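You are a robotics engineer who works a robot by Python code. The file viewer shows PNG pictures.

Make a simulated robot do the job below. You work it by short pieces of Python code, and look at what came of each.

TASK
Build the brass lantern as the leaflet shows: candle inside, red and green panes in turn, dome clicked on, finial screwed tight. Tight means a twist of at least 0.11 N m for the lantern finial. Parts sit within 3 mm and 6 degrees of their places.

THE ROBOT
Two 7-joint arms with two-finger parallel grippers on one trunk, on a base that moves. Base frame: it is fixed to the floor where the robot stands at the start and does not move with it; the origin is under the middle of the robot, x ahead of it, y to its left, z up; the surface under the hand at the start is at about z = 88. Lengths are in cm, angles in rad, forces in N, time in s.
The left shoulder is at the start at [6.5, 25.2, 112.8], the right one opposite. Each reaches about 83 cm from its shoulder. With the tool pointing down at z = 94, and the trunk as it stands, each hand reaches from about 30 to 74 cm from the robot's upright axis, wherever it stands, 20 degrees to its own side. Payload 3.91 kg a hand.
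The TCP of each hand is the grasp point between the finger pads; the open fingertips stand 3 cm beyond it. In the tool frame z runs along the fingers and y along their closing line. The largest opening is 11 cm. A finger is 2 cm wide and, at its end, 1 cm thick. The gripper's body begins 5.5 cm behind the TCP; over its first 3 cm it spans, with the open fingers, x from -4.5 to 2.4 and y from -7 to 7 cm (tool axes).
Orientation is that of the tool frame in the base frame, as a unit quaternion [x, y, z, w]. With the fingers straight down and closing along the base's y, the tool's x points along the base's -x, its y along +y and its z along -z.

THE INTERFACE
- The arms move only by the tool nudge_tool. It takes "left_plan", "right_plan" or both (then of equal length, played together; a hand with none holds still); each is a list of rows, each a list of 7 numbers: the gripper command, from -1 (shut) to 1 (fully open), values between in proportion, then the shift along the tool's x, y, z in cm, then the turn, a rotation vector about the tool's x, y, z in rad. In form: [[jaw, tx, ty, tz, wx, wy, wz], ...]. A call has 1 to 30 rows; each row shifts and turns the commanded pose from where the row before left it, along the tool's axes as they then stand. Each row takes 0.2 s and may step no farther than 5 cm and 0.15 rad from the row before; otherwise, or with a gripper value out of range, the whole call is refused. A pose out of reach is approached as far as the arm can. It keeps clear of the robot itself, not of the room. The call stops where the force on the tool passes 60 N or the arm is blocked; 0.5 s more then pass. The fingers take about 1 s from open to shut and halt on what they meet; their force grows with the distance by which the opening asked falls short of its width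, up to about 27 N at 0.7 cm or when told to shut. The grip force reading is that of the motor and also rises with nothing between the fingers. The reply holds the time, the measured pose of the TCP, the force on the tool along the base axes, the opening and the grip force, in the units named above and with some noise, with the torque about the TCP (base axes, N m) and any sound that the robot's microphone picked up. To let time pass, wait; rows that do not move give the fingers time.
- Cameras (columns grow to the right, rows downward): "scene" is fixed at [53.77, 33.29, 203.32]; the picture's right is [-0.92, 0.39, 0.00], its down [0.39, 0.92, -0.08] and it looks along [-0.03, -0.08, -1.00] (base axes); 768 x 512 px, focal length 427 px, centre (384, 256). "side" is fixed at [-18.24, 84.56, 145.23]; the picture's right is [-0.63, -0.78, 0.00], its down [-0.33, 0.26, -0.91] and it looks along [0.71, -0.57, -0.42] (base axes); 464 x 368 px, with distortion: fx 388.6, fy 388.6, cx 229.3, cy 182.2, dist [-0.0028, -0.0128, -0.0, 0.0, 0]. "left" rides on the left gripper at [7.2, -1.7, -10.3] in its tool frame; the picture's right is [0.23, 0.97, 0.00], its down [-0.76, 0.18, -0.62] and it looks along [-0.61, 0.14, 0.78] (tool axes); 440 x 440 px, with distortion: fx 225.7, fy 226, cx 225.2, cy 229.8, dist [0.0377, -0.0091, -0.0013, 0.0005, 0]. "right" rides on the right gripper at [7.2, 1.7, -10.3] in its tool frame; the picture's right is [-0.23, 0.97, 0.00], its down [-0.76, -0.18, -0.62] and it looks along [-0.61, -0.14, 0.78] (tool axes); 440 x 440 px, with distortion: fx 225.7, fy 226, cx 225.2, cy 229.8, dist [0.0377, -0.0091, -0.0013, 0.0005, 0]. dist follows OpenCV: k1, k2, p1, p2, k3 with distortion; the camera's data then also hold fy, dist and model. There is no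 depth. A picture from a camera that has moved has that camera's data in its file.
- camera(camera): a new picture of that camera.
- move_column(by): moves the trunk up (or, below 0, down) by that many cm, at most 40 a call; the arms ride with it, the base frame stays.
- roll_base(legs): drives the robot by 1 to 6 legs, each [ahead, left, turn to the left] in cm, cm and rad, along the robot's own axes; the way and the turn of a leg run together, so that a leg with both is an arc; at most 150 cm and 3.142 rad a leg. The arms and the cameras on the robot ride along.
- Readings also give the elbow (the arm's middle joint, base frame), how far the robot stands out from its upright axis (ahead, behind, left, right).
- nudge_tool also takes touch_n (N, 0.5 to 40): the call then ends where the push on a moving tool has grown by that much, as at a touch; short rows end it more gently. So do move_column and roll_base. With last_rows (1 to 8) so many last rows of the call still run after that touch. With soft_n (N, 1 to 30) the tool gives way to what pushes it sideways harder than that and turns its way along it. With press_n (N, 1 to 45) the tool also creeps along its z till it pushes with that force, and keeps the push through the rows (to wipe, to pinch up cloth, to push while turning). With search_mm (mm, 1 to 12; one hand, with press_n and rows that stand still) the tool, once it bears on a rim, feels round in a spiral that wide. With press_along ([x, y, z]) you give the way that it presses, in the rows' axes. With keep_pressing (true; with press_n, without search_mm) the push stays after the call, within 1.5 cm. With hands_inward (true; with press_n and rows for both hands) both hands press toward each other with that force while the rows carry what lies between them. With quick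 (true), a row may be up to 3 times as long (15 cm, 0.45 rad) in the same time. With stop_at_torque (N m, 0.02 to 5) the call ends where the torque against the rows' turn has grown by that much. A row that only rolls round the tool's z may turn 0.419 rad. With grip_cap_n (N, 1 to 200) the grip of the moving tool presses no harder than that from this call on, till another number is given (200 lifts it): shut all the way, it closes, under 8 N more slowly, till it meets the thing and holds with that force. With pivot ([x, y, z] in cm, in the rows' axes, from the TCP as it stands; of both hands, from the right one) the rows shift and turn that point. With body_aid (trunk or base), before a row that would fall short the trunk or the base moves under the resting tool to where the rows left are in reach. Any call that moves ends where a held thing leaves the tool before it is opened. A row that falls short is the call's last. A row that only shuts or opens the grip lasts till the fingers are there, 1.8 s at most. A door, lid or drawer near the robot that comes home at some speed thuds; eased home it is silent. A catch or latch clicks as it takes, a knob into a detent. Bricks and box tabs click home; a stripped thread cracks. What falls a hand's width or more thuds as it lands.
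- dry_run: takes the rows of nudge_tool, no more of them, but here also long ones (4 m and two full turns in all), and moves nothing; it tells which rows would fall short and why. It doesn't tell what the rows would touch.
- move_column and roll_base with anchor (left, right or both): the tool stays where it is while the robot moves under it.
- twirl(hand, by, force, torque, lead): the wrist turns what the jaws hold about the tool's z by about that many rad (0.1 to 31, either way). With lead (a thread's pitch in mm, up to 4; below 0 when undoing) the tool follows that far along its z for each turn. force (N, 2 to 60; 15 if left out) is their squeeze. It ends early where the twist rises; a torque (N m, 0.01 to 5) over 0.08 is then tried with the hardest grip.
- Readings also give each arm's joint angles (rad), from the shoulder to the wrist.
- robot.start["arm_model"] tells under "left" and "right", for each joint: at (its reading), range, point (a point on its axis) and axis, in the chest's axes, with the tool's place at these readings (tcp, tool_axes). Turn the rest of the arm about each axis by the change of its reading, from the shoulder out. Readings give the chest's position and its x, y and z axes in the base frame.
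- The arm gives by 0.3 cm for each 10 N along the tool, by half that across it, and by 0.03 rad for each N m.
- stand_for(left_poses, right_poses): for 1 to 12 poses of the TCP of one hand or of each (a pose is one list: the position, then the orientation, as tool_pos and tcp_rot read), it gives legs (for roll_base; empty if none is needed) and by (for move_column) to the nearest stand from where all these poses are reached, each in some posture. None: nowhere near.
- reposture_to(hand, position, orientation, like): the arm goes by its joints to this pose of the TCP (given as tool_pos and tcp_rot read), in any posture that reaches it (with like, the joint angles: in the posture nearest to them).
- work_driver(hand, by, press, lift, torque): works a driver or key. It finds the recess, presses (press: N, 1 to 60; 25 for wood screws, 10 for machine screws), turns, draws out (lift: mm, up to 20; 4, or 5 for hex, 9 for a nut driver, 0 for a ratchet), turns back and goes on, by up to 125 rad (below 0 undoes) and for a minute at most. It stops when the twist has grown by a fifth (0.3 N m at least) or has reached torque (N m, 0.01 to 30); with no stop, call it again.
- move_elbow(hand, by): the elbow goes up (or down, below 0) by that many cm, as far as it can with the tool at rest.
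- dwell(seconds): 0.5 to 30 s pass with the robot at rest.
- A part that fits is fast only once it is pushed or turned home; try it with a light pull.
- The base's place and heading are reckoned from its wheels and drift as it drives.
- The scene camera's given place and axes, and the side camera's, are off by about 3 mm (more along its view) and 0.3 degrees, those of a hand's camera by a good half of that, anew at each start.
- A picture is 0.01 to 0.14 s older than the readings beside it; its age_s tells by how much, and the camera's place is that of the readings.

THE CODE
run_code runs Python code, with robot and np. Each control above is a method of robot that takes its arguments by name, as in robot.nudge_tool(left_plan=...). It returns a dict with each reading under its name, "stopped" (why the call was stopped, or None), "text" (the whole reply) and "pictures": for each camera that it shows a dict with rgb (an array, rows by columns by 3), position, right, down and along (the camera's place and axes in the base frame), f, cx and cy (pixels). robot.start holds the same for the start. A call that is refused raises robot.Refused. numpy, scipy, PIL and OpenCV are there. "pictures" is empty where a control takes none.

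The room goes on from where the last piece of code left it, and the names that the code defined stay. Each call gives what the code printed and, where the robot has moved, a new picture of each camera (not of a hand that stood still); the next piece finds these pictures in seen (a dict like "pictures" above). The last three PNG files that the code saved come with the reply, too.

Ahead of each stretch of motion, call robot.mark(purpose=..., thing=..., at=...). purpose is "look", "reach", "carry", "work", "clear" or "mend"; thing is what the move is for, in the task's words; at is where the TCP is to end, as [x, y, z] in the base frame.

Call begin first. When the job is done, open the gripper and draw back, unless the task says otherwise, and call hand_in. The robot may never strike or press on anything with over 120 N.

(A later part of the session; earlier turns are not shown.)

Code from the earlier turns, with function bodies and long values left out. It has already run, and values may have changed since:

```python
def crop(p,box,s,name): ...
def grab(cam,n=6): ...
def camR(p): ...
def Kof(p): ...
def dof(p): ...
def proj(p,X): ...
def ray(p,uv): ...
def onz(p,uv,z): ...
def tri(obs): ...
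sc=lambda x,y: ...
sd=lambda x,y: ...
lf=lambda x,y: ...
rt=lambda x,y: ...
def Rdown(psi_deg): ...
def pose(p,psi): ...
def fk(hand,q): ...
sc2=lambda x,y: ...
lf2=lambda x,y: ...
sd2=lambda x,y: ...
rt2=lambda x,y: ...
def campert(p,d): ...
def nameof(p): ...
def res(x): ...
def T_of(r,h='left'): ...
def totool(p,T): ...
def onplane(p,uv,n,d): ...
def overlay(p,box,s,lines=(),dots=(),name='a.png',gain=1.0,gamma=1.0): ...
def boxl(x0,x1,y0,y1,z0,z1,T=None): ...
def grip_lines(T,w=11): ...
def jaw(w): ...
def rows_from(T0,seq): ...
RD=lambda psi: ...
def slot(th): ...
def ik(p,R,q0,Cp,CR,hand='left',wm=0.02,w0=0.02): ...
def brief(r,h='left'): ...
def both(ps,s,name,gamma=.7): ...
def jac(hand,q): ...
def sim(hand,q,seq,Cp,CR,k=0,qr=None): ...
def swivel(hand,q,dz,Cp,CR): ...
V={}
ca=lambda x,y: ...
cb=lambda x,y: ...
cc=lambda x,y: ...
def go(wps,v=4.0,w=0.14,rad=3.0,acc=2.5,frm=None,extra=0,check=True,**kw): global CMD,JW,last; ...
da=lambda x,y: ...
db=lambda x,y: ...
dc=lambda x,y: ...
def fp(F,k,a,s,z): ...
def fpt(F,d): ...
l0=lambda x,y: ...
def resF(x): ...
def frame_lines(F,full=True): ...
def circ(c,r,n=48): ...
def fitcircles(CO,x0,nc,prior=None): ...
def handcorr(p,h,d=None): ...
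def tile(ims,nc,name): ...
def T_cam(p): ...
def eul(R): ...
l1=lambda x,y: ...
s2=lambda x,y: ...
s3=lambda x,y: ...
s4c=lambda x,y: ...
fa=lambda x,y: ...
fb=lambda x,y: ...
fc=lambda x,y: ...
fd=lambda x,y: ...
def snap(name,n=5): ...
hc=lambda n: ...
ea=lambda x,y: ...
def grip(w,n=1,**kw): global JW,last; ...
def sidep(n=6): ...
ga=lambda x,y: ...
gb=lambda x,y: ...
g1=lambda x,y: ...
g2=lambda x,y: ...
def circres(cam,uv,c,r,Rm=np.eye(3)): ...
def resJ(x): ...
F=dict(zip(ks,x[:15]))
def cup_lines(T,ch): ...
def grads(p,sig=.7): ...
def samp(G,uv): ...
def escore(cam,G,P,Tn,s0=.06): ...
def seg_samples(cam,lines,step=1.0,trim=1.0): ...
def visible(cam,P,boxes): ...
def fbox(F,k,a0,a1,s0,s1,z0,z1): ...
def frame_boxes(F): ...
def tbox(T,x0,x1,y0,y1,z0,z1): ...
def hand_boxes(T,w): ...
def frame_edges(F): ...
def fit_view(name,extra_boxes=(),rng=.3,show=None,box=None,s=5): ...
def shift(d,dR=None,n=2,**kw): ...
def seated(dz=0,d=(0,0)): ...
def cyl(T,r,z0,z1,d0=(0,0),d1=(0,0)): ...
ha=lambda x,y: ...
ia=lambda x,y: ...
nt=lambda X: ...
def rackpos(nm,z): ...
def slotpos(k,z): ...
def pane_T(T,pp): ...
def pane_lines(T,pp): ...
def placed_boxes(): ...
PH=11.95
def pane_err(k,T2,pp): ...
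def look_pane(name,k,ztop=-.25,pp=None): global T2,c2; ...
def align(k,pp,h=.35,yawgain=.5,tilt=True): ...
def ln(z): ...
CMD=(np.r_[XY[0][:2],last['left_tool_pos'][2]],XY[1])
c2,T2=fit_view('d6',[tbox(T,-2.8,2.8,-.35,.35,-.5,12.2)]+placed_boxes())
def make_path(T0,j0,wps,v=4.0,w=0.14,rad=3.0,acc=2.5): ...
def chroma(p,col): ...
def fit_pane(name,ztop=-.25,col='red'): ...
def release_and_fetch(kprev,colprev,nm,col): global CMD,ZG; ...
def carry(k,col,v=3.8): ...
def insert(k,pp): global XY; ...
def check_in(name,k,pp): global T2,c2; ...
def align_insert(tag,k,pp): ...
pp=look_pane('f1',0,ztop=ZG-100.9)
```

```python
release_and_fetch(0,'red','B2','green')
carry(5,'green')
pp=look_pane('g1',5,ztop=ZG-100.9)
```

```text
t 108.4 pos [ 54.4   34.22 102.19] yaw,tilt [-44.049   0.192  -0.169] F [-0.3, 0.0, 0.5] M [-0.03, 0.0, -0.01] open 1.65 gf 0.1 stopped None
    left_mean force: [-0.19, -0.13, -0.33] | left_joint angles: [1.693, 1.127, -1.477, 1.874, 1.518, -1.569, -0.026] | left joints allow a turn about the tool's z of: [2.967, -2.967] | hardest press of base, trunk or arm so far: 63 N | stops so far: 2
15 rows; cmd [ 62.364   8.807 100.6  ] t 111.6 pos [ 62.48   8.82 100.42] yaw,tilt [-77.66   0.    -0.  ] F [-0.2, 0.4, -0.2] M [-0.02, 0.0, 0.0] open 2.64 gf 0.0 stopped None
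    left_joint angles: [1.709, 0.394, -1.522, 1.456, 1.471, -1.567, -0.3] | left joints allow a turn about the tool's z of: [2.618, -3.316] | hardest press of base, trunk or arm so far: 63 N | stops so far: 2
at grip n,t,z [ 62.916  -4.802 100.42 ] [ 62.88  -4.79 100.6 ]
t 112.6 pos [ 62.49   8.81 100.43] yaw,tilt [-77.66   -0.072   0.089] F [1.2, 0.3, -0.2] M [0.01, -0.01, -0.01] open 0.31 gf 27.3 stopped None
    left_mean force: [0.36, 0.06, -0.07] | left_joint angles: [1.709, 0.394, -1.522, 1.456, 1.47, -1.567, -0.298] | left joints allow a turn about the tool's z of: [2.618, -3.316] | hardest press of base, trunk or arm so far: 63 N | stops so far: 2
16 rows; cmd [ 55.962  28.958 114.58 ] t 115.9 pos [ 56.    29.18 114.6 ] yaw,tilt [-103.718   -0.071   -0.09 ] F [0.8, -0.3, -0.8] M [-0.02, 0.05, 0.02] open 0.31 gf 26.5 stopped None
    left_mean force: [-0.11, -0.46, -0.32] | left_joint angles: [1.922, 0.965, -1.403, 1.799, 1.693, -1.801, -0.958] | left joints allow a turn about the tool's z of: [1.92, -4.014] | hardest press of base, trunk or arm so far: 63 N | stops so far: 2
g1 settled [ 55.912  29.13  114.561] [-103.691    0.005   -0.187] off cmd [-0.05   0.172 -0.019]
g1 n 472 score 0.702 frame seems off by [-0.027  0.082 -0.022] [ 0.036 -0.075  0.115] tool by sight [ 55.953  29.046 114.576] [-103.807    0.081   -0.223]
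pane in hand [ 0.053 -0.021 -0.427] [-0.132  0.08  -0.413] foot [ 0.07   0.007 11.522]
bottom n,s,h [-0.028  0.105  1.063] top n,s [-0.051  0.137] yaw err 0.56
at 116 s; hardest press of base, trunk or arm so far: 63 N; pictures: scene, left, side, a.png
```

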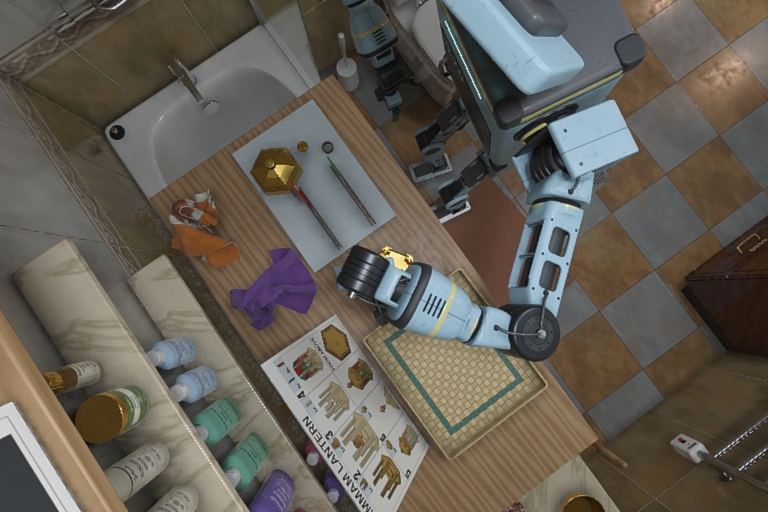

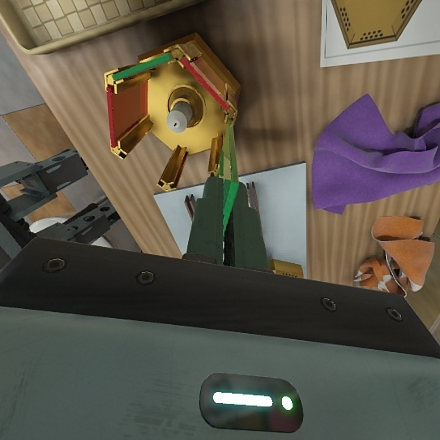

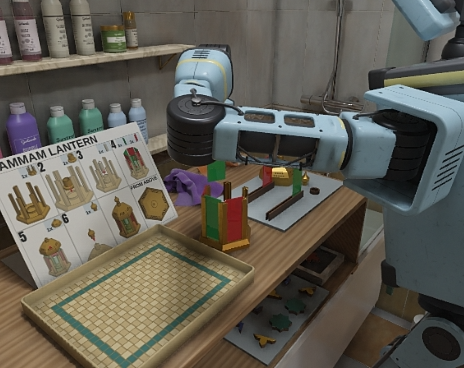

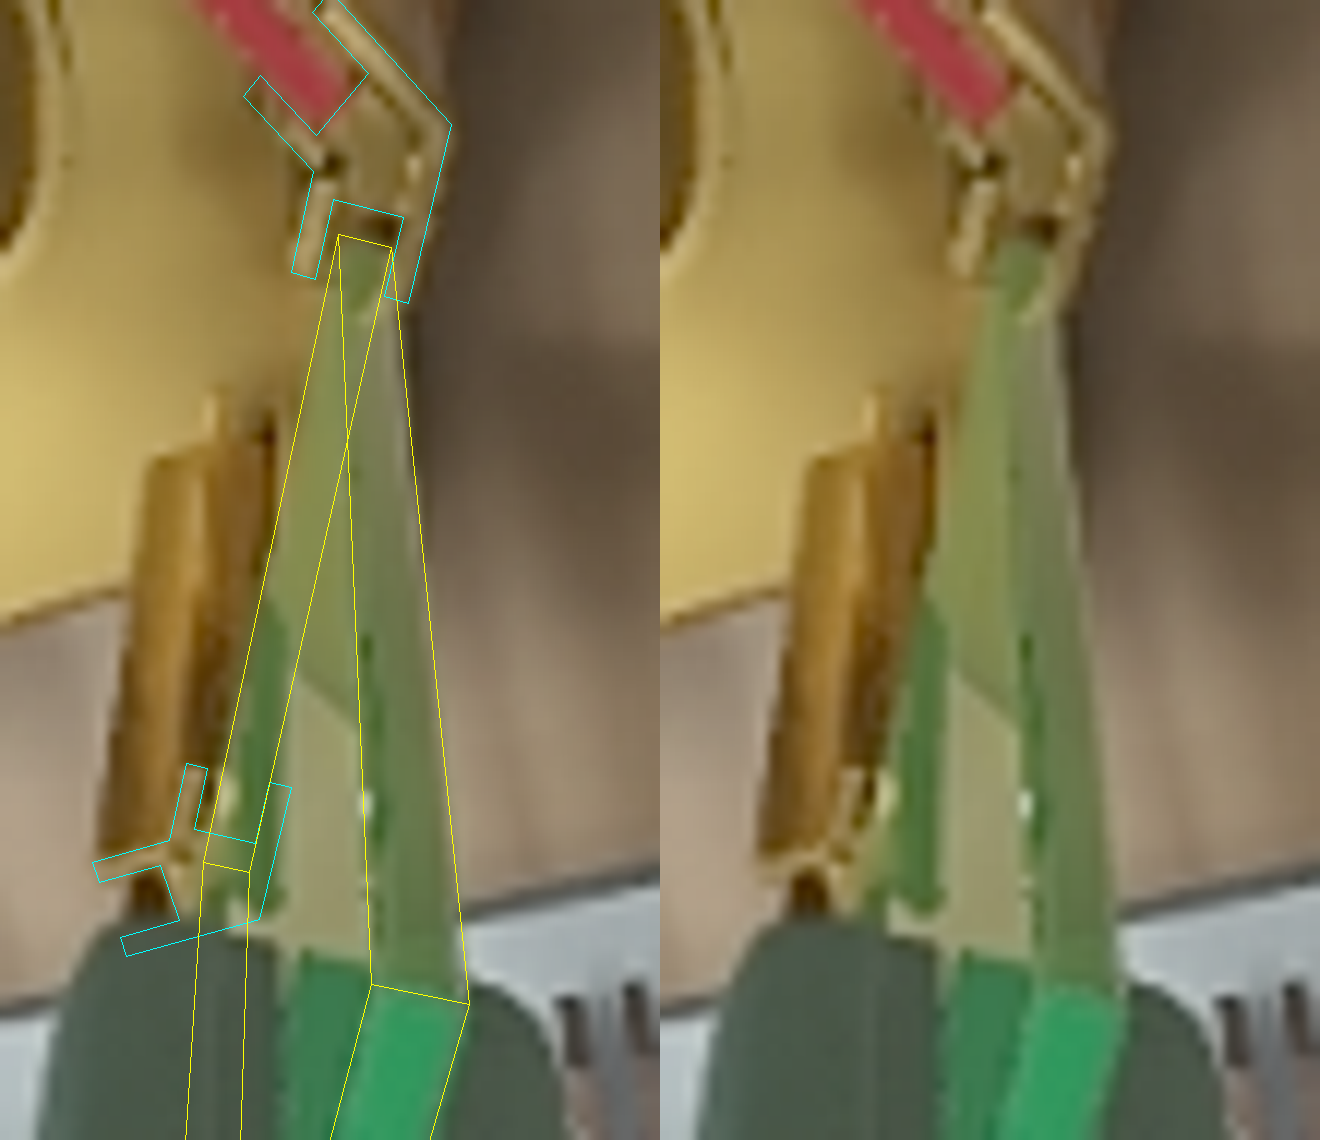

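```python
def align_insert(tag,k,pp):
    d,dR=align(k,pp,tilt=.6)
    shift(d,dR,n=2,v=.6,acc=1)
    look_pane(tag+'2',k,pp=pp)
    d,_=align(k,pp,tilt=0,yawgain=0)
    if np.linalg.norm(d[:2])>.16: print('not inserted'); return 99
    insert(k,pp); gap=check_in(tag+'3',k,pp); print('gap to floor',gap); return gap
if abs(align_insert('g',5,pp))<.2:
    release_and_fetch(5,'green','B3','red')
    snap('h0')
    carry(4,'red')
    pp=look_pane('h1',4,ztop=ZG-100.9)
```

```text
shift [ 0.01  -0.13  -0.713] turn [ 0.106  0.039 -0.279]
3 rows; cmd [ 55.972  28.828 113.867] t 116.8 pos [ 56.16  29.03 113.83] yaw,tilt [-104.29    -0.05    -0.251] F [0.2, -0.2, -0.5] M [0.02, -0.01, 0.0] open 0.31 gf 27.3 stopped None
    left_joint angles: [1.906, 0.965, -1.407, 1.805, 1.681, -1.787, -0.965] | left joints allow a turn about the tool's z of: [1.92, -4.014] | hardest press of base, trunk or arm so far: 63 N | stops so far: 2
g2 settled [ 55.91   28.964 113.824] [-104.312    0.065   -0.286] off cmd [-0.061  0.136 -0.044]
g2 n 492 score 0.721 frame seems off by [-0.09   0.043  0.016] [-0.007  0.036 -0.047] tool by sight [ 55.994  28.924 113.81 ] [-104.265    0.029   -0.278]
bottom n,s,h [ 0.054 -0.012  0.296] top n,s [0.018 0.029] yaw err 0.1
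shift [-0.05   0.025  0.054] turn [ 0.  0. -0.]
shift [-0.05   0.025  0.054] turn [ 0.  0. -0.]
30 rows; cmd [ 55.922  28.853 101.653] t 123.4 pos [ 56.03  29.   102.13] yaw,tilt [-104.22    -0.141   -0.181] F [3.0, -2.0, 0.0] M [0.05, 0.01, 0.03] open 0.31 gf 26.9 stopped stopped in row 30 (left hand): the force on the tool changed by as much as was asked; the commanded pose now lies on the row's line, as far along as the tool got
    left_joint angles: [1.71, 0.995, -1.501, 1.852, 1.511, -1.566, -0.963] | left joints allow a turn about the tool's z of: [1.92, -3.84] | hardest press of base, trunk or arm so far: 63 N | stops so far: 2 | stopped in row 30 (left hand): the force on the tool changed by as much as was asked; the commanded pose now lies on the row's line, as far along as the tool got
g3 settled [ 55.939  29.137 102.129] [-104.163    0.012   -0.099] off cmd [-0.091  0.137 -0.001]
g3 n 699 score 0.662 frame seems off by [-0.005  0.196  0.049] [-0.015  0.034 -0.15 ] tool by sight [ 55.948  28.954 102.083] [-104.013   -0.022   -0.083]
bottom n,s,h [  0.002   0.047 -11.431] top n,s [-0.034  0.046] yaw err 0.35
gap to floor -0.022821881910871866
t 124.0 pos [ 55.9   29.23 102.04] yaw,tilt [-104.22    -0.141   -0.181] F [0.4, 0.6, -0.7] M [0.01, 0.01, -0.01] open 1.62 gf 0.1 stopped None
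    left_mean force: [0.8, -0.71, 0.02] | left_joint angles: [1.71, 1.0, -1.501, 1.857, 1.51, -1.566, -0.963] | left joints allow a turn about the tool's z of: [1.92, -3.84] | hardest press of base, trunk or arm so far: 63 N | stops so far: 2
15 rows; cmd [ 63.783   2.351 100.6  ] t 127.2 pos [ 63.82   2.62 100.62] yaw,tilt [-77.66   -0.25   -0.054] F [0.0, 0.7, 0.6] M [0.01, -0.02, 0.02] open 2.73 gf 0.1 stopped None
    left_joint angles: [1.721, 0.202, -1.529, 1.262, 1.475, -1.562, -0.3] | left joints allow a turn about the tool's z of: [2.618, -3.316] | hardest press of base, trunk or arm so far: 63 N | stops so far: 2
at grip n,t,z [ 62.894 -11.146 100.62 ] [ 62.88 -11.4  100.6 ]
t 127.7 pos [ 63.82   2.61 100.62] yaw,tilt [-77.66   -0.25   -0.054] F [0.0, -0.2, 0.3] M [-0.02, 0.0, 0.0] open 0.34 gf 27.1 stopped None
    left_mean force: [0.1, -0.16, -0.03] | left_joint angles: [1.721, 0.202, -1.529, 1.262, 1.475, -1.562, -0.298] | left joints allow a turn about the tool's z of: [2.618, -3.316] | hardest press of base, trunk or arm so far: 63 N | stops so far: 2
h0 settled [ 63.776   2.472 100.703] [-77.512   0.061  -0.09 ] off cmd [-0.007  0.12   0.103]
23 rows; cmd [ 52.342  25.203 114.77 ] t 132.4 pos [ 52.41  25.4  114.88] yaw,tilt [15.742 -0.243 -0.082] F [-0.6, 0.3, -0.8] M [-0.01, -0.04, 0.02] open 0.33 gf 26.7 stopped None
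    left_mean force: [0.22, -0.26, -0.49] | left_joint angles: [1.95, 0.953, -1.412, 1.958, 1.745, -1.785, 1.302] | left joints allow a turn about the tool's z of: [4.189, -1.745] | hardest press of base, trunk or arm so far: 63 N | stops so far: 2
h1 settled [ 52.364  25.23  114.718] [15.766 -0.19  -0.154] off cmd [ 0.022  0.027 -0.052]
h1 n 360 score 0.682 frame seems off by [-0.033 -0.183  0.008] [-0.033  0.015 -0.014] tool by sight [ 52.395  25.406 114.708] [15.78  -0.205 -0.121]
pane in hand [-0.04  -0.036 -0.195] [ 0.156 -0.098 -0.123] foot [-0.06  -0.069 11.755]
bottom n,s,h [-0.076  0.2    0.962] top n,s [-0.145  0.146] yaw err -0.15
at 132 s; hardest press of base, trunk or arm so far: 63 N; pictures: scene, left, side, b.png, a.png
```

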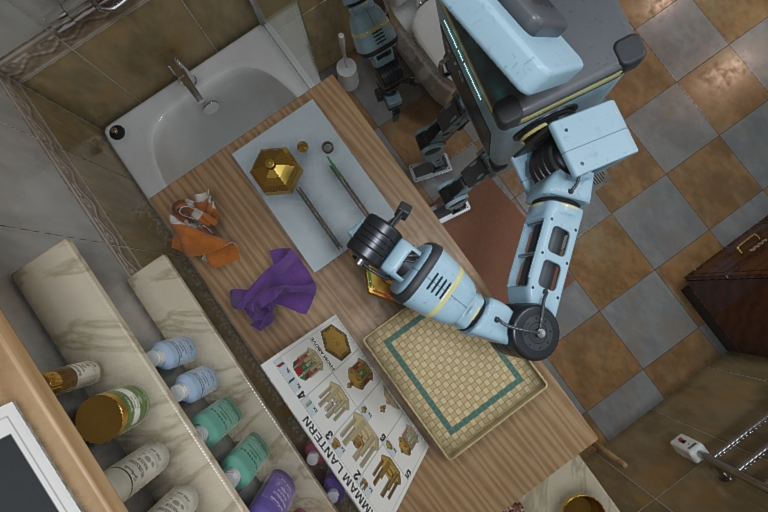

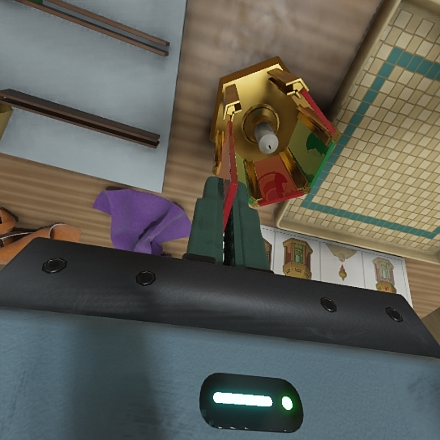

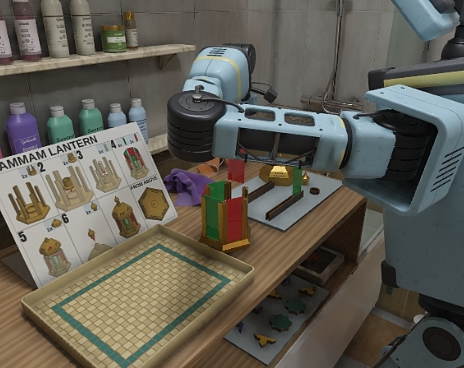

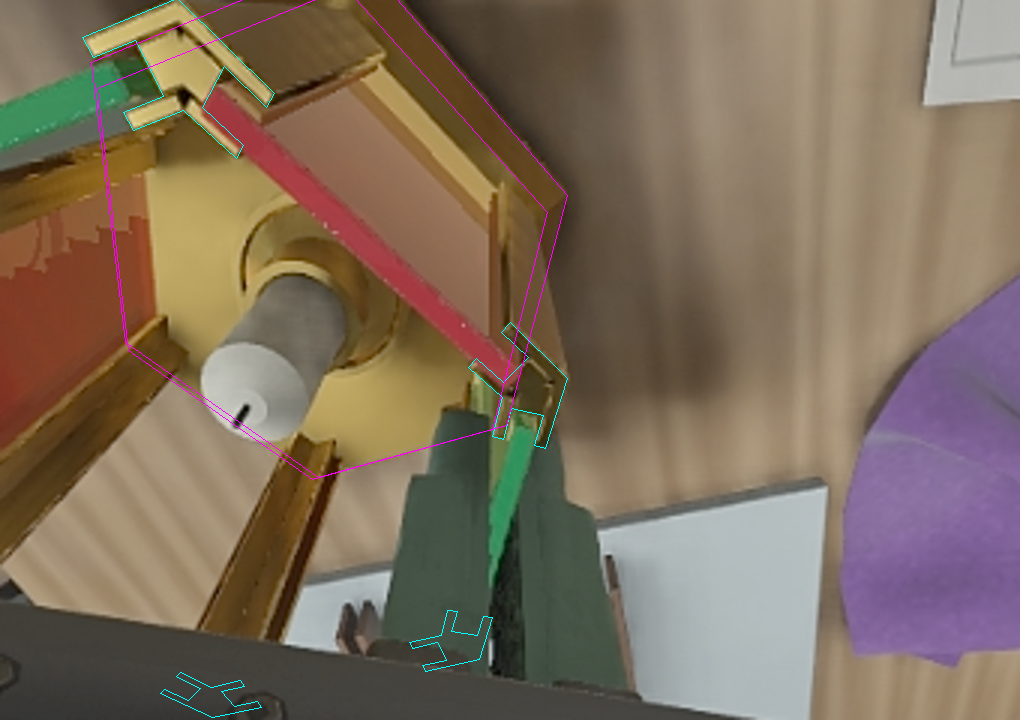

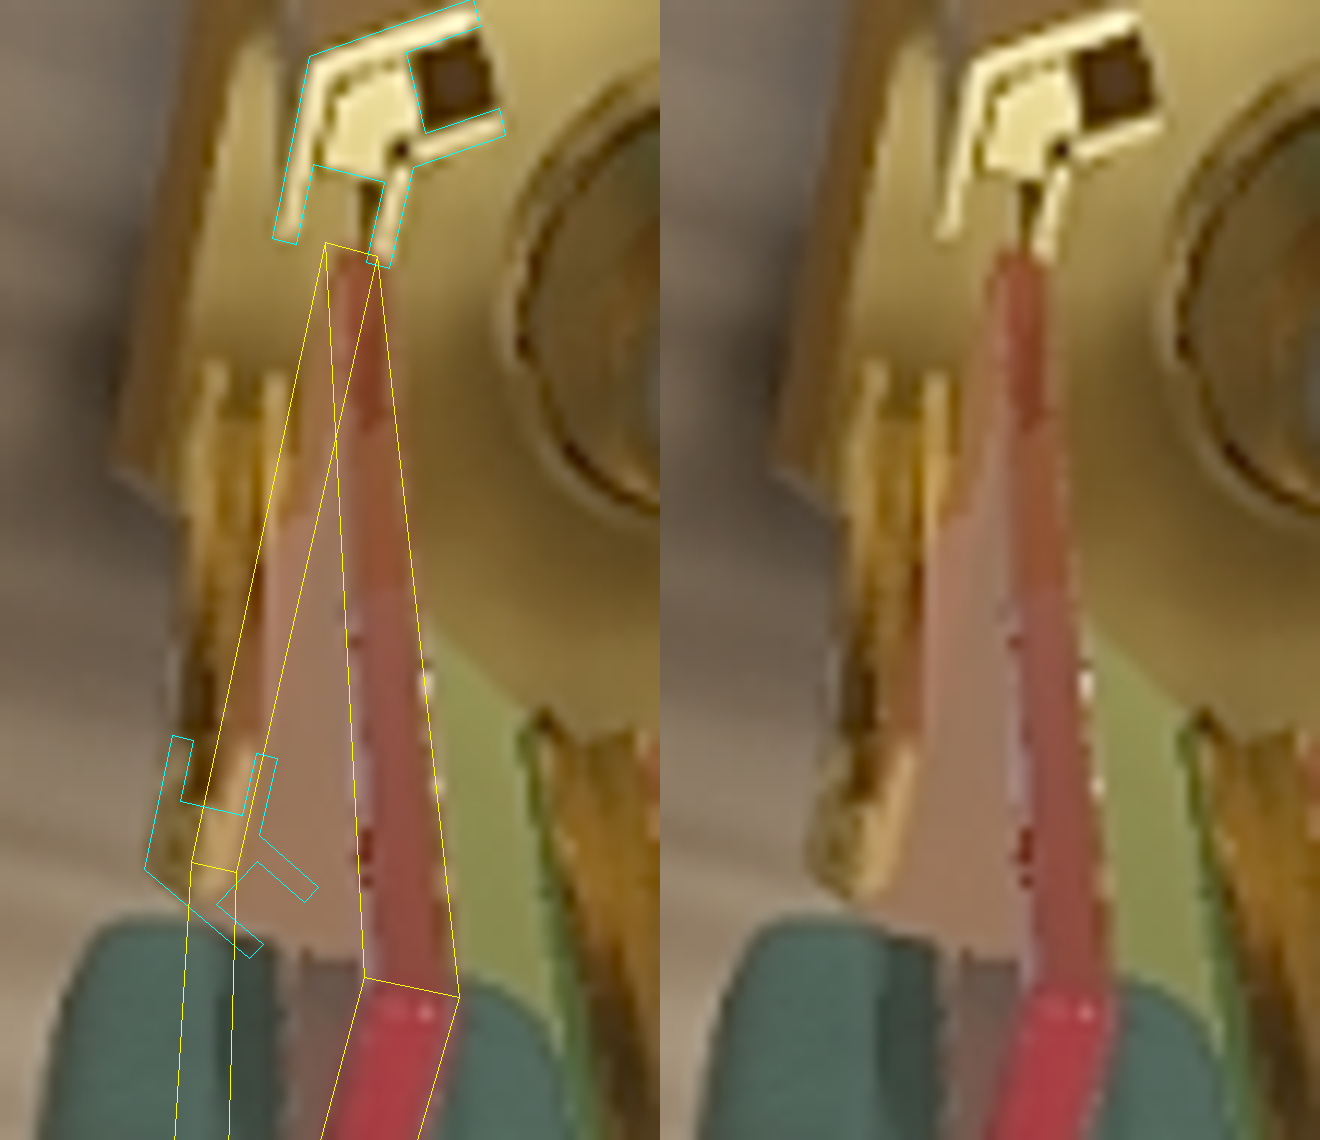

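```python
pp=np.r_[-.05,-.012,-.23,np.radians([-.08,-.1,-.35])]
if abs(align_insert('h',4,pp))<.2:
    release_and_fetch(4,'red','A3','green')
    snap('i0')
    carry(3,'green')
    pp=look_pane('i1',3,ztop=ZG-100.9)
```

```text
shift [-0.127 -0.204 -0.647] turn [ 0.01   0.167 -0.041]
3 rows; cmd [ 52.215  24.999 114.123] t 133.3 pos [ 52.31  25.12 114.07] yaw,tilt [15.742 -0.243 -0.082] F [0.2, -1.1, -0.1] M [-0.01, 0.02, 0.0] open 0.33 gf 26.9 stopped None
    left_joint angles: [1.939, 0.953, -1.415, 1.97, 1.737, -1.775, 1.312] | left joints allow a turn about the tool's z of: [4.189, -1.745] | hardest press of base, trunk or arm so far: 63 N | stops so far: 2
h2 settled [ 52.381  25.104 114.174] [15.687 -0.257 -0.192] off cmd [0.166 0.105 0.05 ]
h2 n 349 score 0.686 frame seems off by [ 0.172 -0.056  0.021] [-0.068 -0.006 -0.073] tool by sight [ 52.217  25.148 114.146] [15.761 -0.251 -0.124]
bottom n,s,h [ 0.053 -0.022  0.436] top n,s [ 0.03  -0.087] yaw err 0.06
shift [ 0.007  0.057 -0.086] turn [ 0.  0. -0.]
shift [ 0.007  0.057 -0.086] turn [ 0.  0. -0.]
30 rows; cmd [ 52.222  25.056 101.77 ] t 139.6 pos [ 52.3   25.3  102.35] yaw,tilt [15.628 -0.031 -0.227] F [2.1, -3.5, 0.3] M [0.01, -0.14, 0.06] open 0.33 gf 27.2 stopped stopped in row 29 (left hand): the force on the tool changed by as much as was asked; the commanded pose now lies on the row's line, as far along as the tool got
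    left_joint angles: [1.73, 0.984, -1.527, 2.012, 1.52, -1.564, 1.3] | left joints allow a turn about the tool's z of: [4.189, -1.571] | hardest press of base, trunk or arm so far: 63 N | stops so far: 2 | stopped in row 29 (left hand): the force on the tool changed by as much as was asked; the commanded pose now lies on the row's line, as far along as the tool got
h3 settled [ 52.357  25.181 102.302] [15.887  0.032 -0.335] off cmd [ 0.057 -0.119 -0.048]
h3 n 643 score 0.702 frame seems off by [ 0.098 -0.083 -0.019] [0.014 0.022 0.079] tool by sight [ 52.252  25.262 102.323] [15.809  0.01  -0.349]
bottom n,s,h [ -0.018  -0.021 -11.388] top n,s [-0.071 -0.02 ] yaw err 0.11
gap to floor 0.02033231674010949
t 140.3 pos [ 52.29  25.38 102.31] yaw,tilt [15.742 -0.031 -0.227] F [-0.3, 0.4, -0.4] M [-0.03, -0.02, 0.0] open 1.63 gf 0.1 stopped None
    left_mean force: [0.49, -0.67, -0.03] | left_joint angles: [1.728, 0.986, -1.525, 2.014, 1.52, -1.564, 1.3] | left joints allow a turn about the tool's z of: [4.189, -1.571] | hardest press of base, trunk or arm so far: 63 N | stops so far: 2
20 rows; cmd [ 52.981  -0.024 100.6  ] t 144.5 pos [ 52.95   0.01 100.45] yaw,tilt [-77.66   -0.017  -0.161] F [1.3, 0.0, -0.3] M [0.02, -0.01, 0.02] open 2.63 gf 0.1 stopped None
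    left_joint angles: [1.721, 0.271, -1.571, 1.703, 1.478, -1.555, 0.075] | left joints allow a turn about the tool's z of: [2.967, -2.967] | hardest press of base, trunk or arm so far: 63 N | stops so far: 2
at grip n,t,z [ 51.717 -11.36  100.45 ] [ 51.82 -11.4  100.6 ]
t 145.3 pos [ 52.91   0.1  100.74] yaw,tilt [-77.749  -0.178  -0.144] F [2.4, 0.0, -0.5] M [0.03, -0.17, -0.01] open 0.32 gf 26.9 stopped None
    left_mean force: [0.54, 0.18, 0.14] | left_joint angles: [1.723, 0.271, -1.571, 1.705, 1.477, -1.557, 0.077] | left joints allow a turn about the tool's z of: [2.967, -2.967] | hardest press of base, trunk or arm so far: 63 N | stops so far: 2
i0 settled [ 52.975  -0.001 100.701] [-77.623  -0.177  -0.125] off cmd [-0.006  0.023  0.101]
18 rows; cmd [ 47.28   26.461 114.89 ] t 149.0 pos [ 47.27  26.79 115.05] yaw,tilt [-44.05    0.149  -0.063] F [0.3, -0.4, 0.1] M [0.0, 0.01, -0.02] open 0.32 gf 26.9 stopped None
    left_mean force: [0.45, -0.02, -1.13] | left_joint angles: [1.984, 1.08, -1.415, 2.14, 1.81, -1.78, 0.323] | left joints allow a turn about the tool's z of: [3.316, -2.618] | hardest press of base, trunk or arm so far: 63 N | stops so far: 2
i1 settled [ 47.206  26.634 114.959] [-43.914   0.156  -0.303] off cmd [-0.074  0.173  0.069]
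i1 n 322 score 0.619 frame seems off by [ 0.017 -0.064 -0.073] [ 0.037  0.054 -0.012] tool by sight [ 47.177  26.705 115.031] [-43.902   0.101  -0.34 ]
pane in hand [-0.043 -0.021 -0.146] [-0.083  0.375 -0.269] foot [ 0.035 -0.003 11.803]
bottom n,s,h [-0.036 -0.246  1.236] top n,s [-0.085 -0.202] yaw err 0.32
at 149 s; hardest press of base, trunk or arm so far: 63 N; pictures: scene, left, side, b.png, a.png
```

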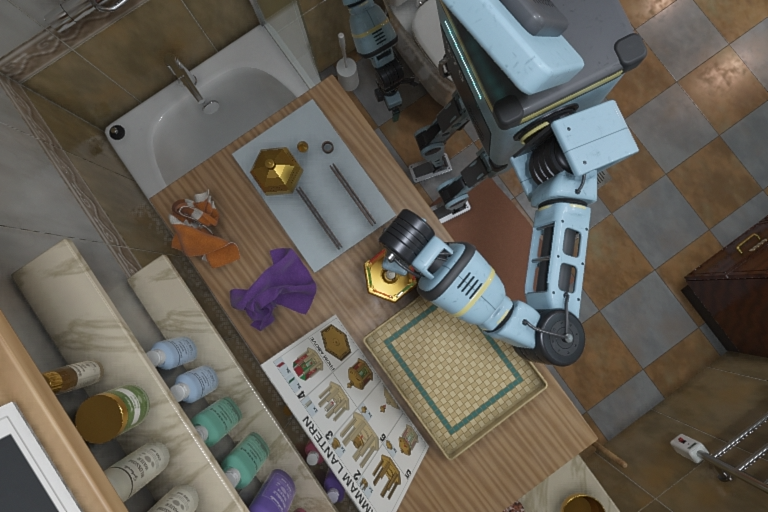

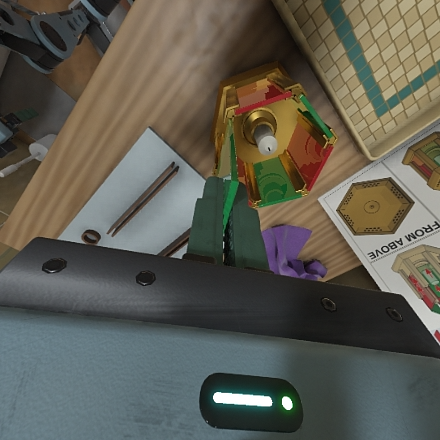

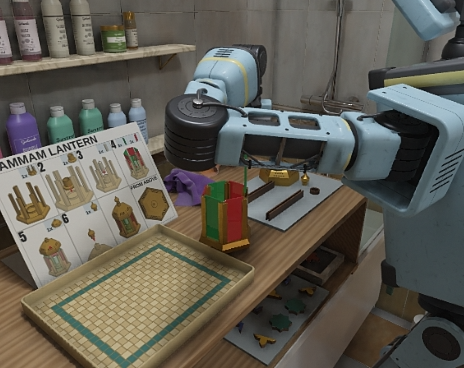

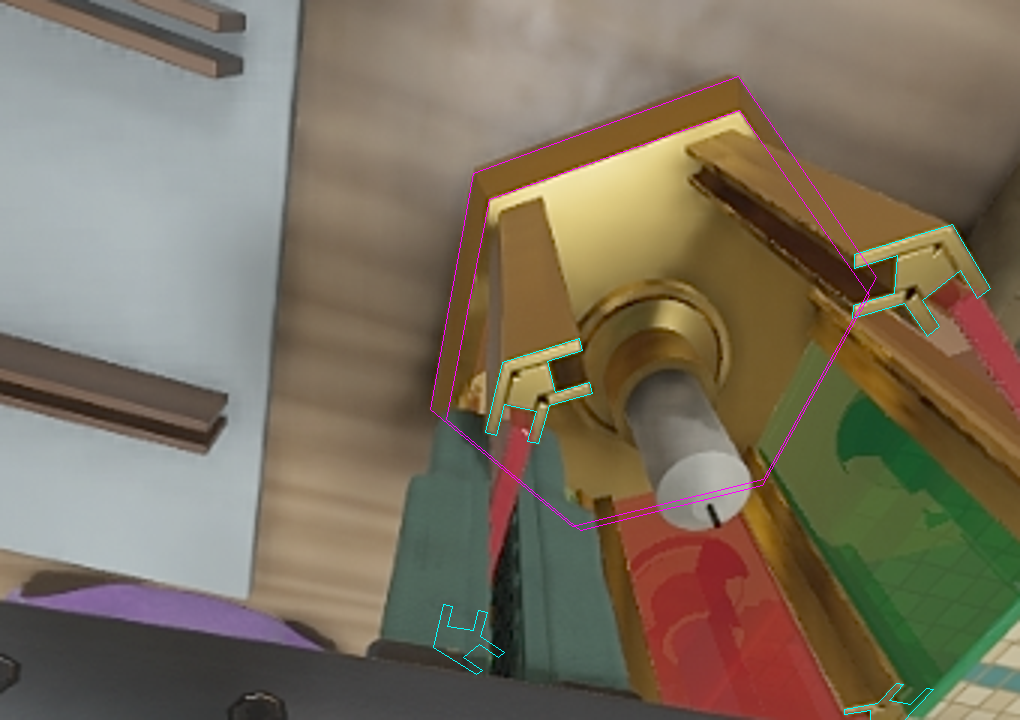

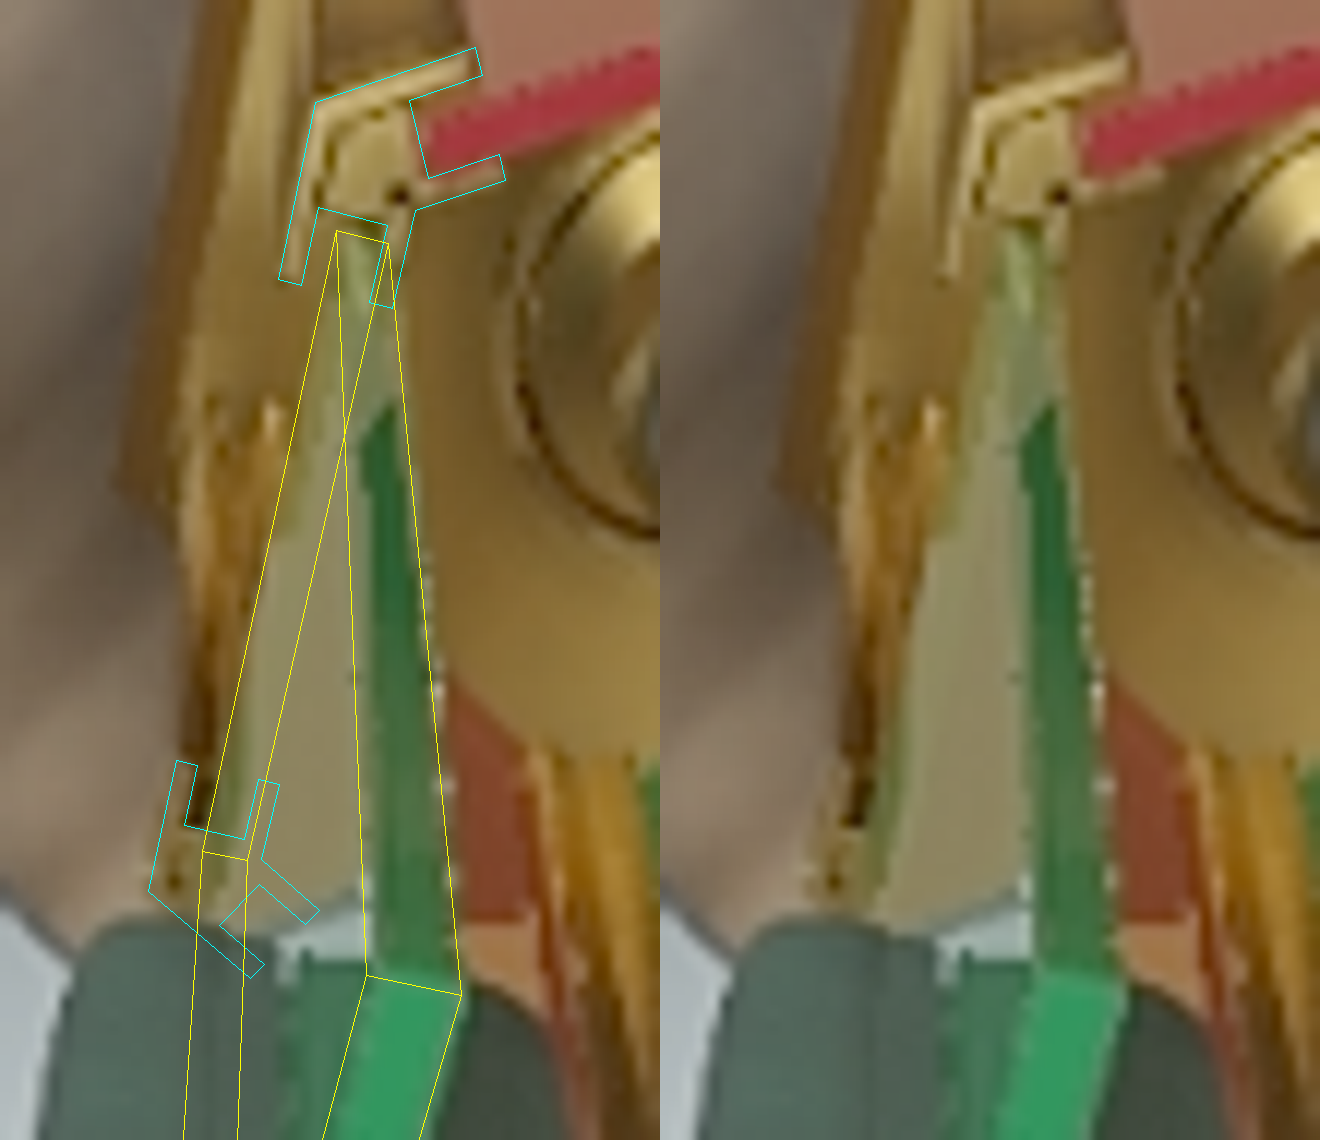

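```python
align_insert('i',3,pp)
overlay(hc('c1'),(255,90,440,250),8,name='a.png',gamma=.7)
tile([overlay(hc('h0'),(150,130,370,290),4,name=None,gamma=.7),overlay(hc('i0'),(220,120,440,290),4,name=None,gamma=.7),overlay(hc('c2'),(250,110,440,295),4,name=None,gamma=.7),overlay(hc('f1'),(330,95,430,195),7,name=None,gamma=.9)],2,'c.png')
```

```text
shift [ 0.113 -0.2   -0.886] turn [ 0.012 -0.189 -0.158]
3 rows; cmd [ 47.394  26.261 114.004] t 149.7 pos [ 47.4   26.59 113.84] yaw,tilt [-44.05    0.149  -0.063] F [0.5, -0.5, -1.4] M [0.01, 0.02, 0.0] open 0.32 gf 27.0 stopped None
    left_joint angles: [1.962, 1.077, -1.426, 2.147, 1.785, -1.761, 0.326] | left joints allow a turn about the tool's z of: [3.316, -2.618] | hardest press of base, trunk or arm so far: 63 N | stops so far: 2
i2 settled [ 47.366  26.516 113.851] [-43.919   0.156  -0.176] off cmd [-0.028  0.255 -0.153]
i2 n 337 score 0.608 frame seems off by [ 0.034  0.02  -0.102] [-0.007  0.018  0.012] tool by sight [ 47.328  26.495 113.951] [-43.931   0.138  -0.168]
bottom n,s,h [-0.01  -0.022  0.157] top n,s [-0.038  0.053] yaw err 0.29
shift [ 0.009 -0.022  0.193] turn [-0. -0. -0.]
shift [ 0.009 -0.022  0.193] turn [-0. -0. -0.]
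29 rows; cmd [ 47.403  26.239 101.929] t 156.0 pos [ 47.52  26.61 102.22] yaw,tilt [-44.05   -0.169  -0.192] F [-0.6, 0.1, 0.0] M [0.02, -0.01, 0.0] open 0.32 gf 27.5 stopped stopped in row 29 (left hand): the force on the tool changed by as much as was asked; the commanded pose now lies on the row's line, as far along as the tool got
    left_joint angles: [1.761, 1.107, -1.569, 2.199, 1.518, -1.541, 0.325] | left joints allow a turn about the tool's z of: [3.316, -2.618] | hardest press of base, trunk or arm so far: 63 N | stops so far: 2 | stopped in row 29 (left hand): the force on the tool changed by as much as was asked; the commanded pose now lies on the row's line, as far along as the tool got
i3 settled [ 47.416  26.479 102.217] [-43.791  -0.189  -0.294] off cmd [-0.104 -0.131 -0.003]
i3 n 562 score 0.563 frame seems off by [ 0.022  0.058 -0.056] [-0.035 -0.009  0.   ] tool by sight [ 47.395  26.421 102.272] [-43.791  -0.18   -0.26 ]
bottom n,s,h [ -0.034   0.138 -11.523] top n,s [-0.03   0.152] yaw err 0.43
gap to floor -0.11467874126709887
at 156 s; hardest press of base, trunk or arm so far: 63 N; pictures: scene, left, side, b.png, a.png, c.png
```

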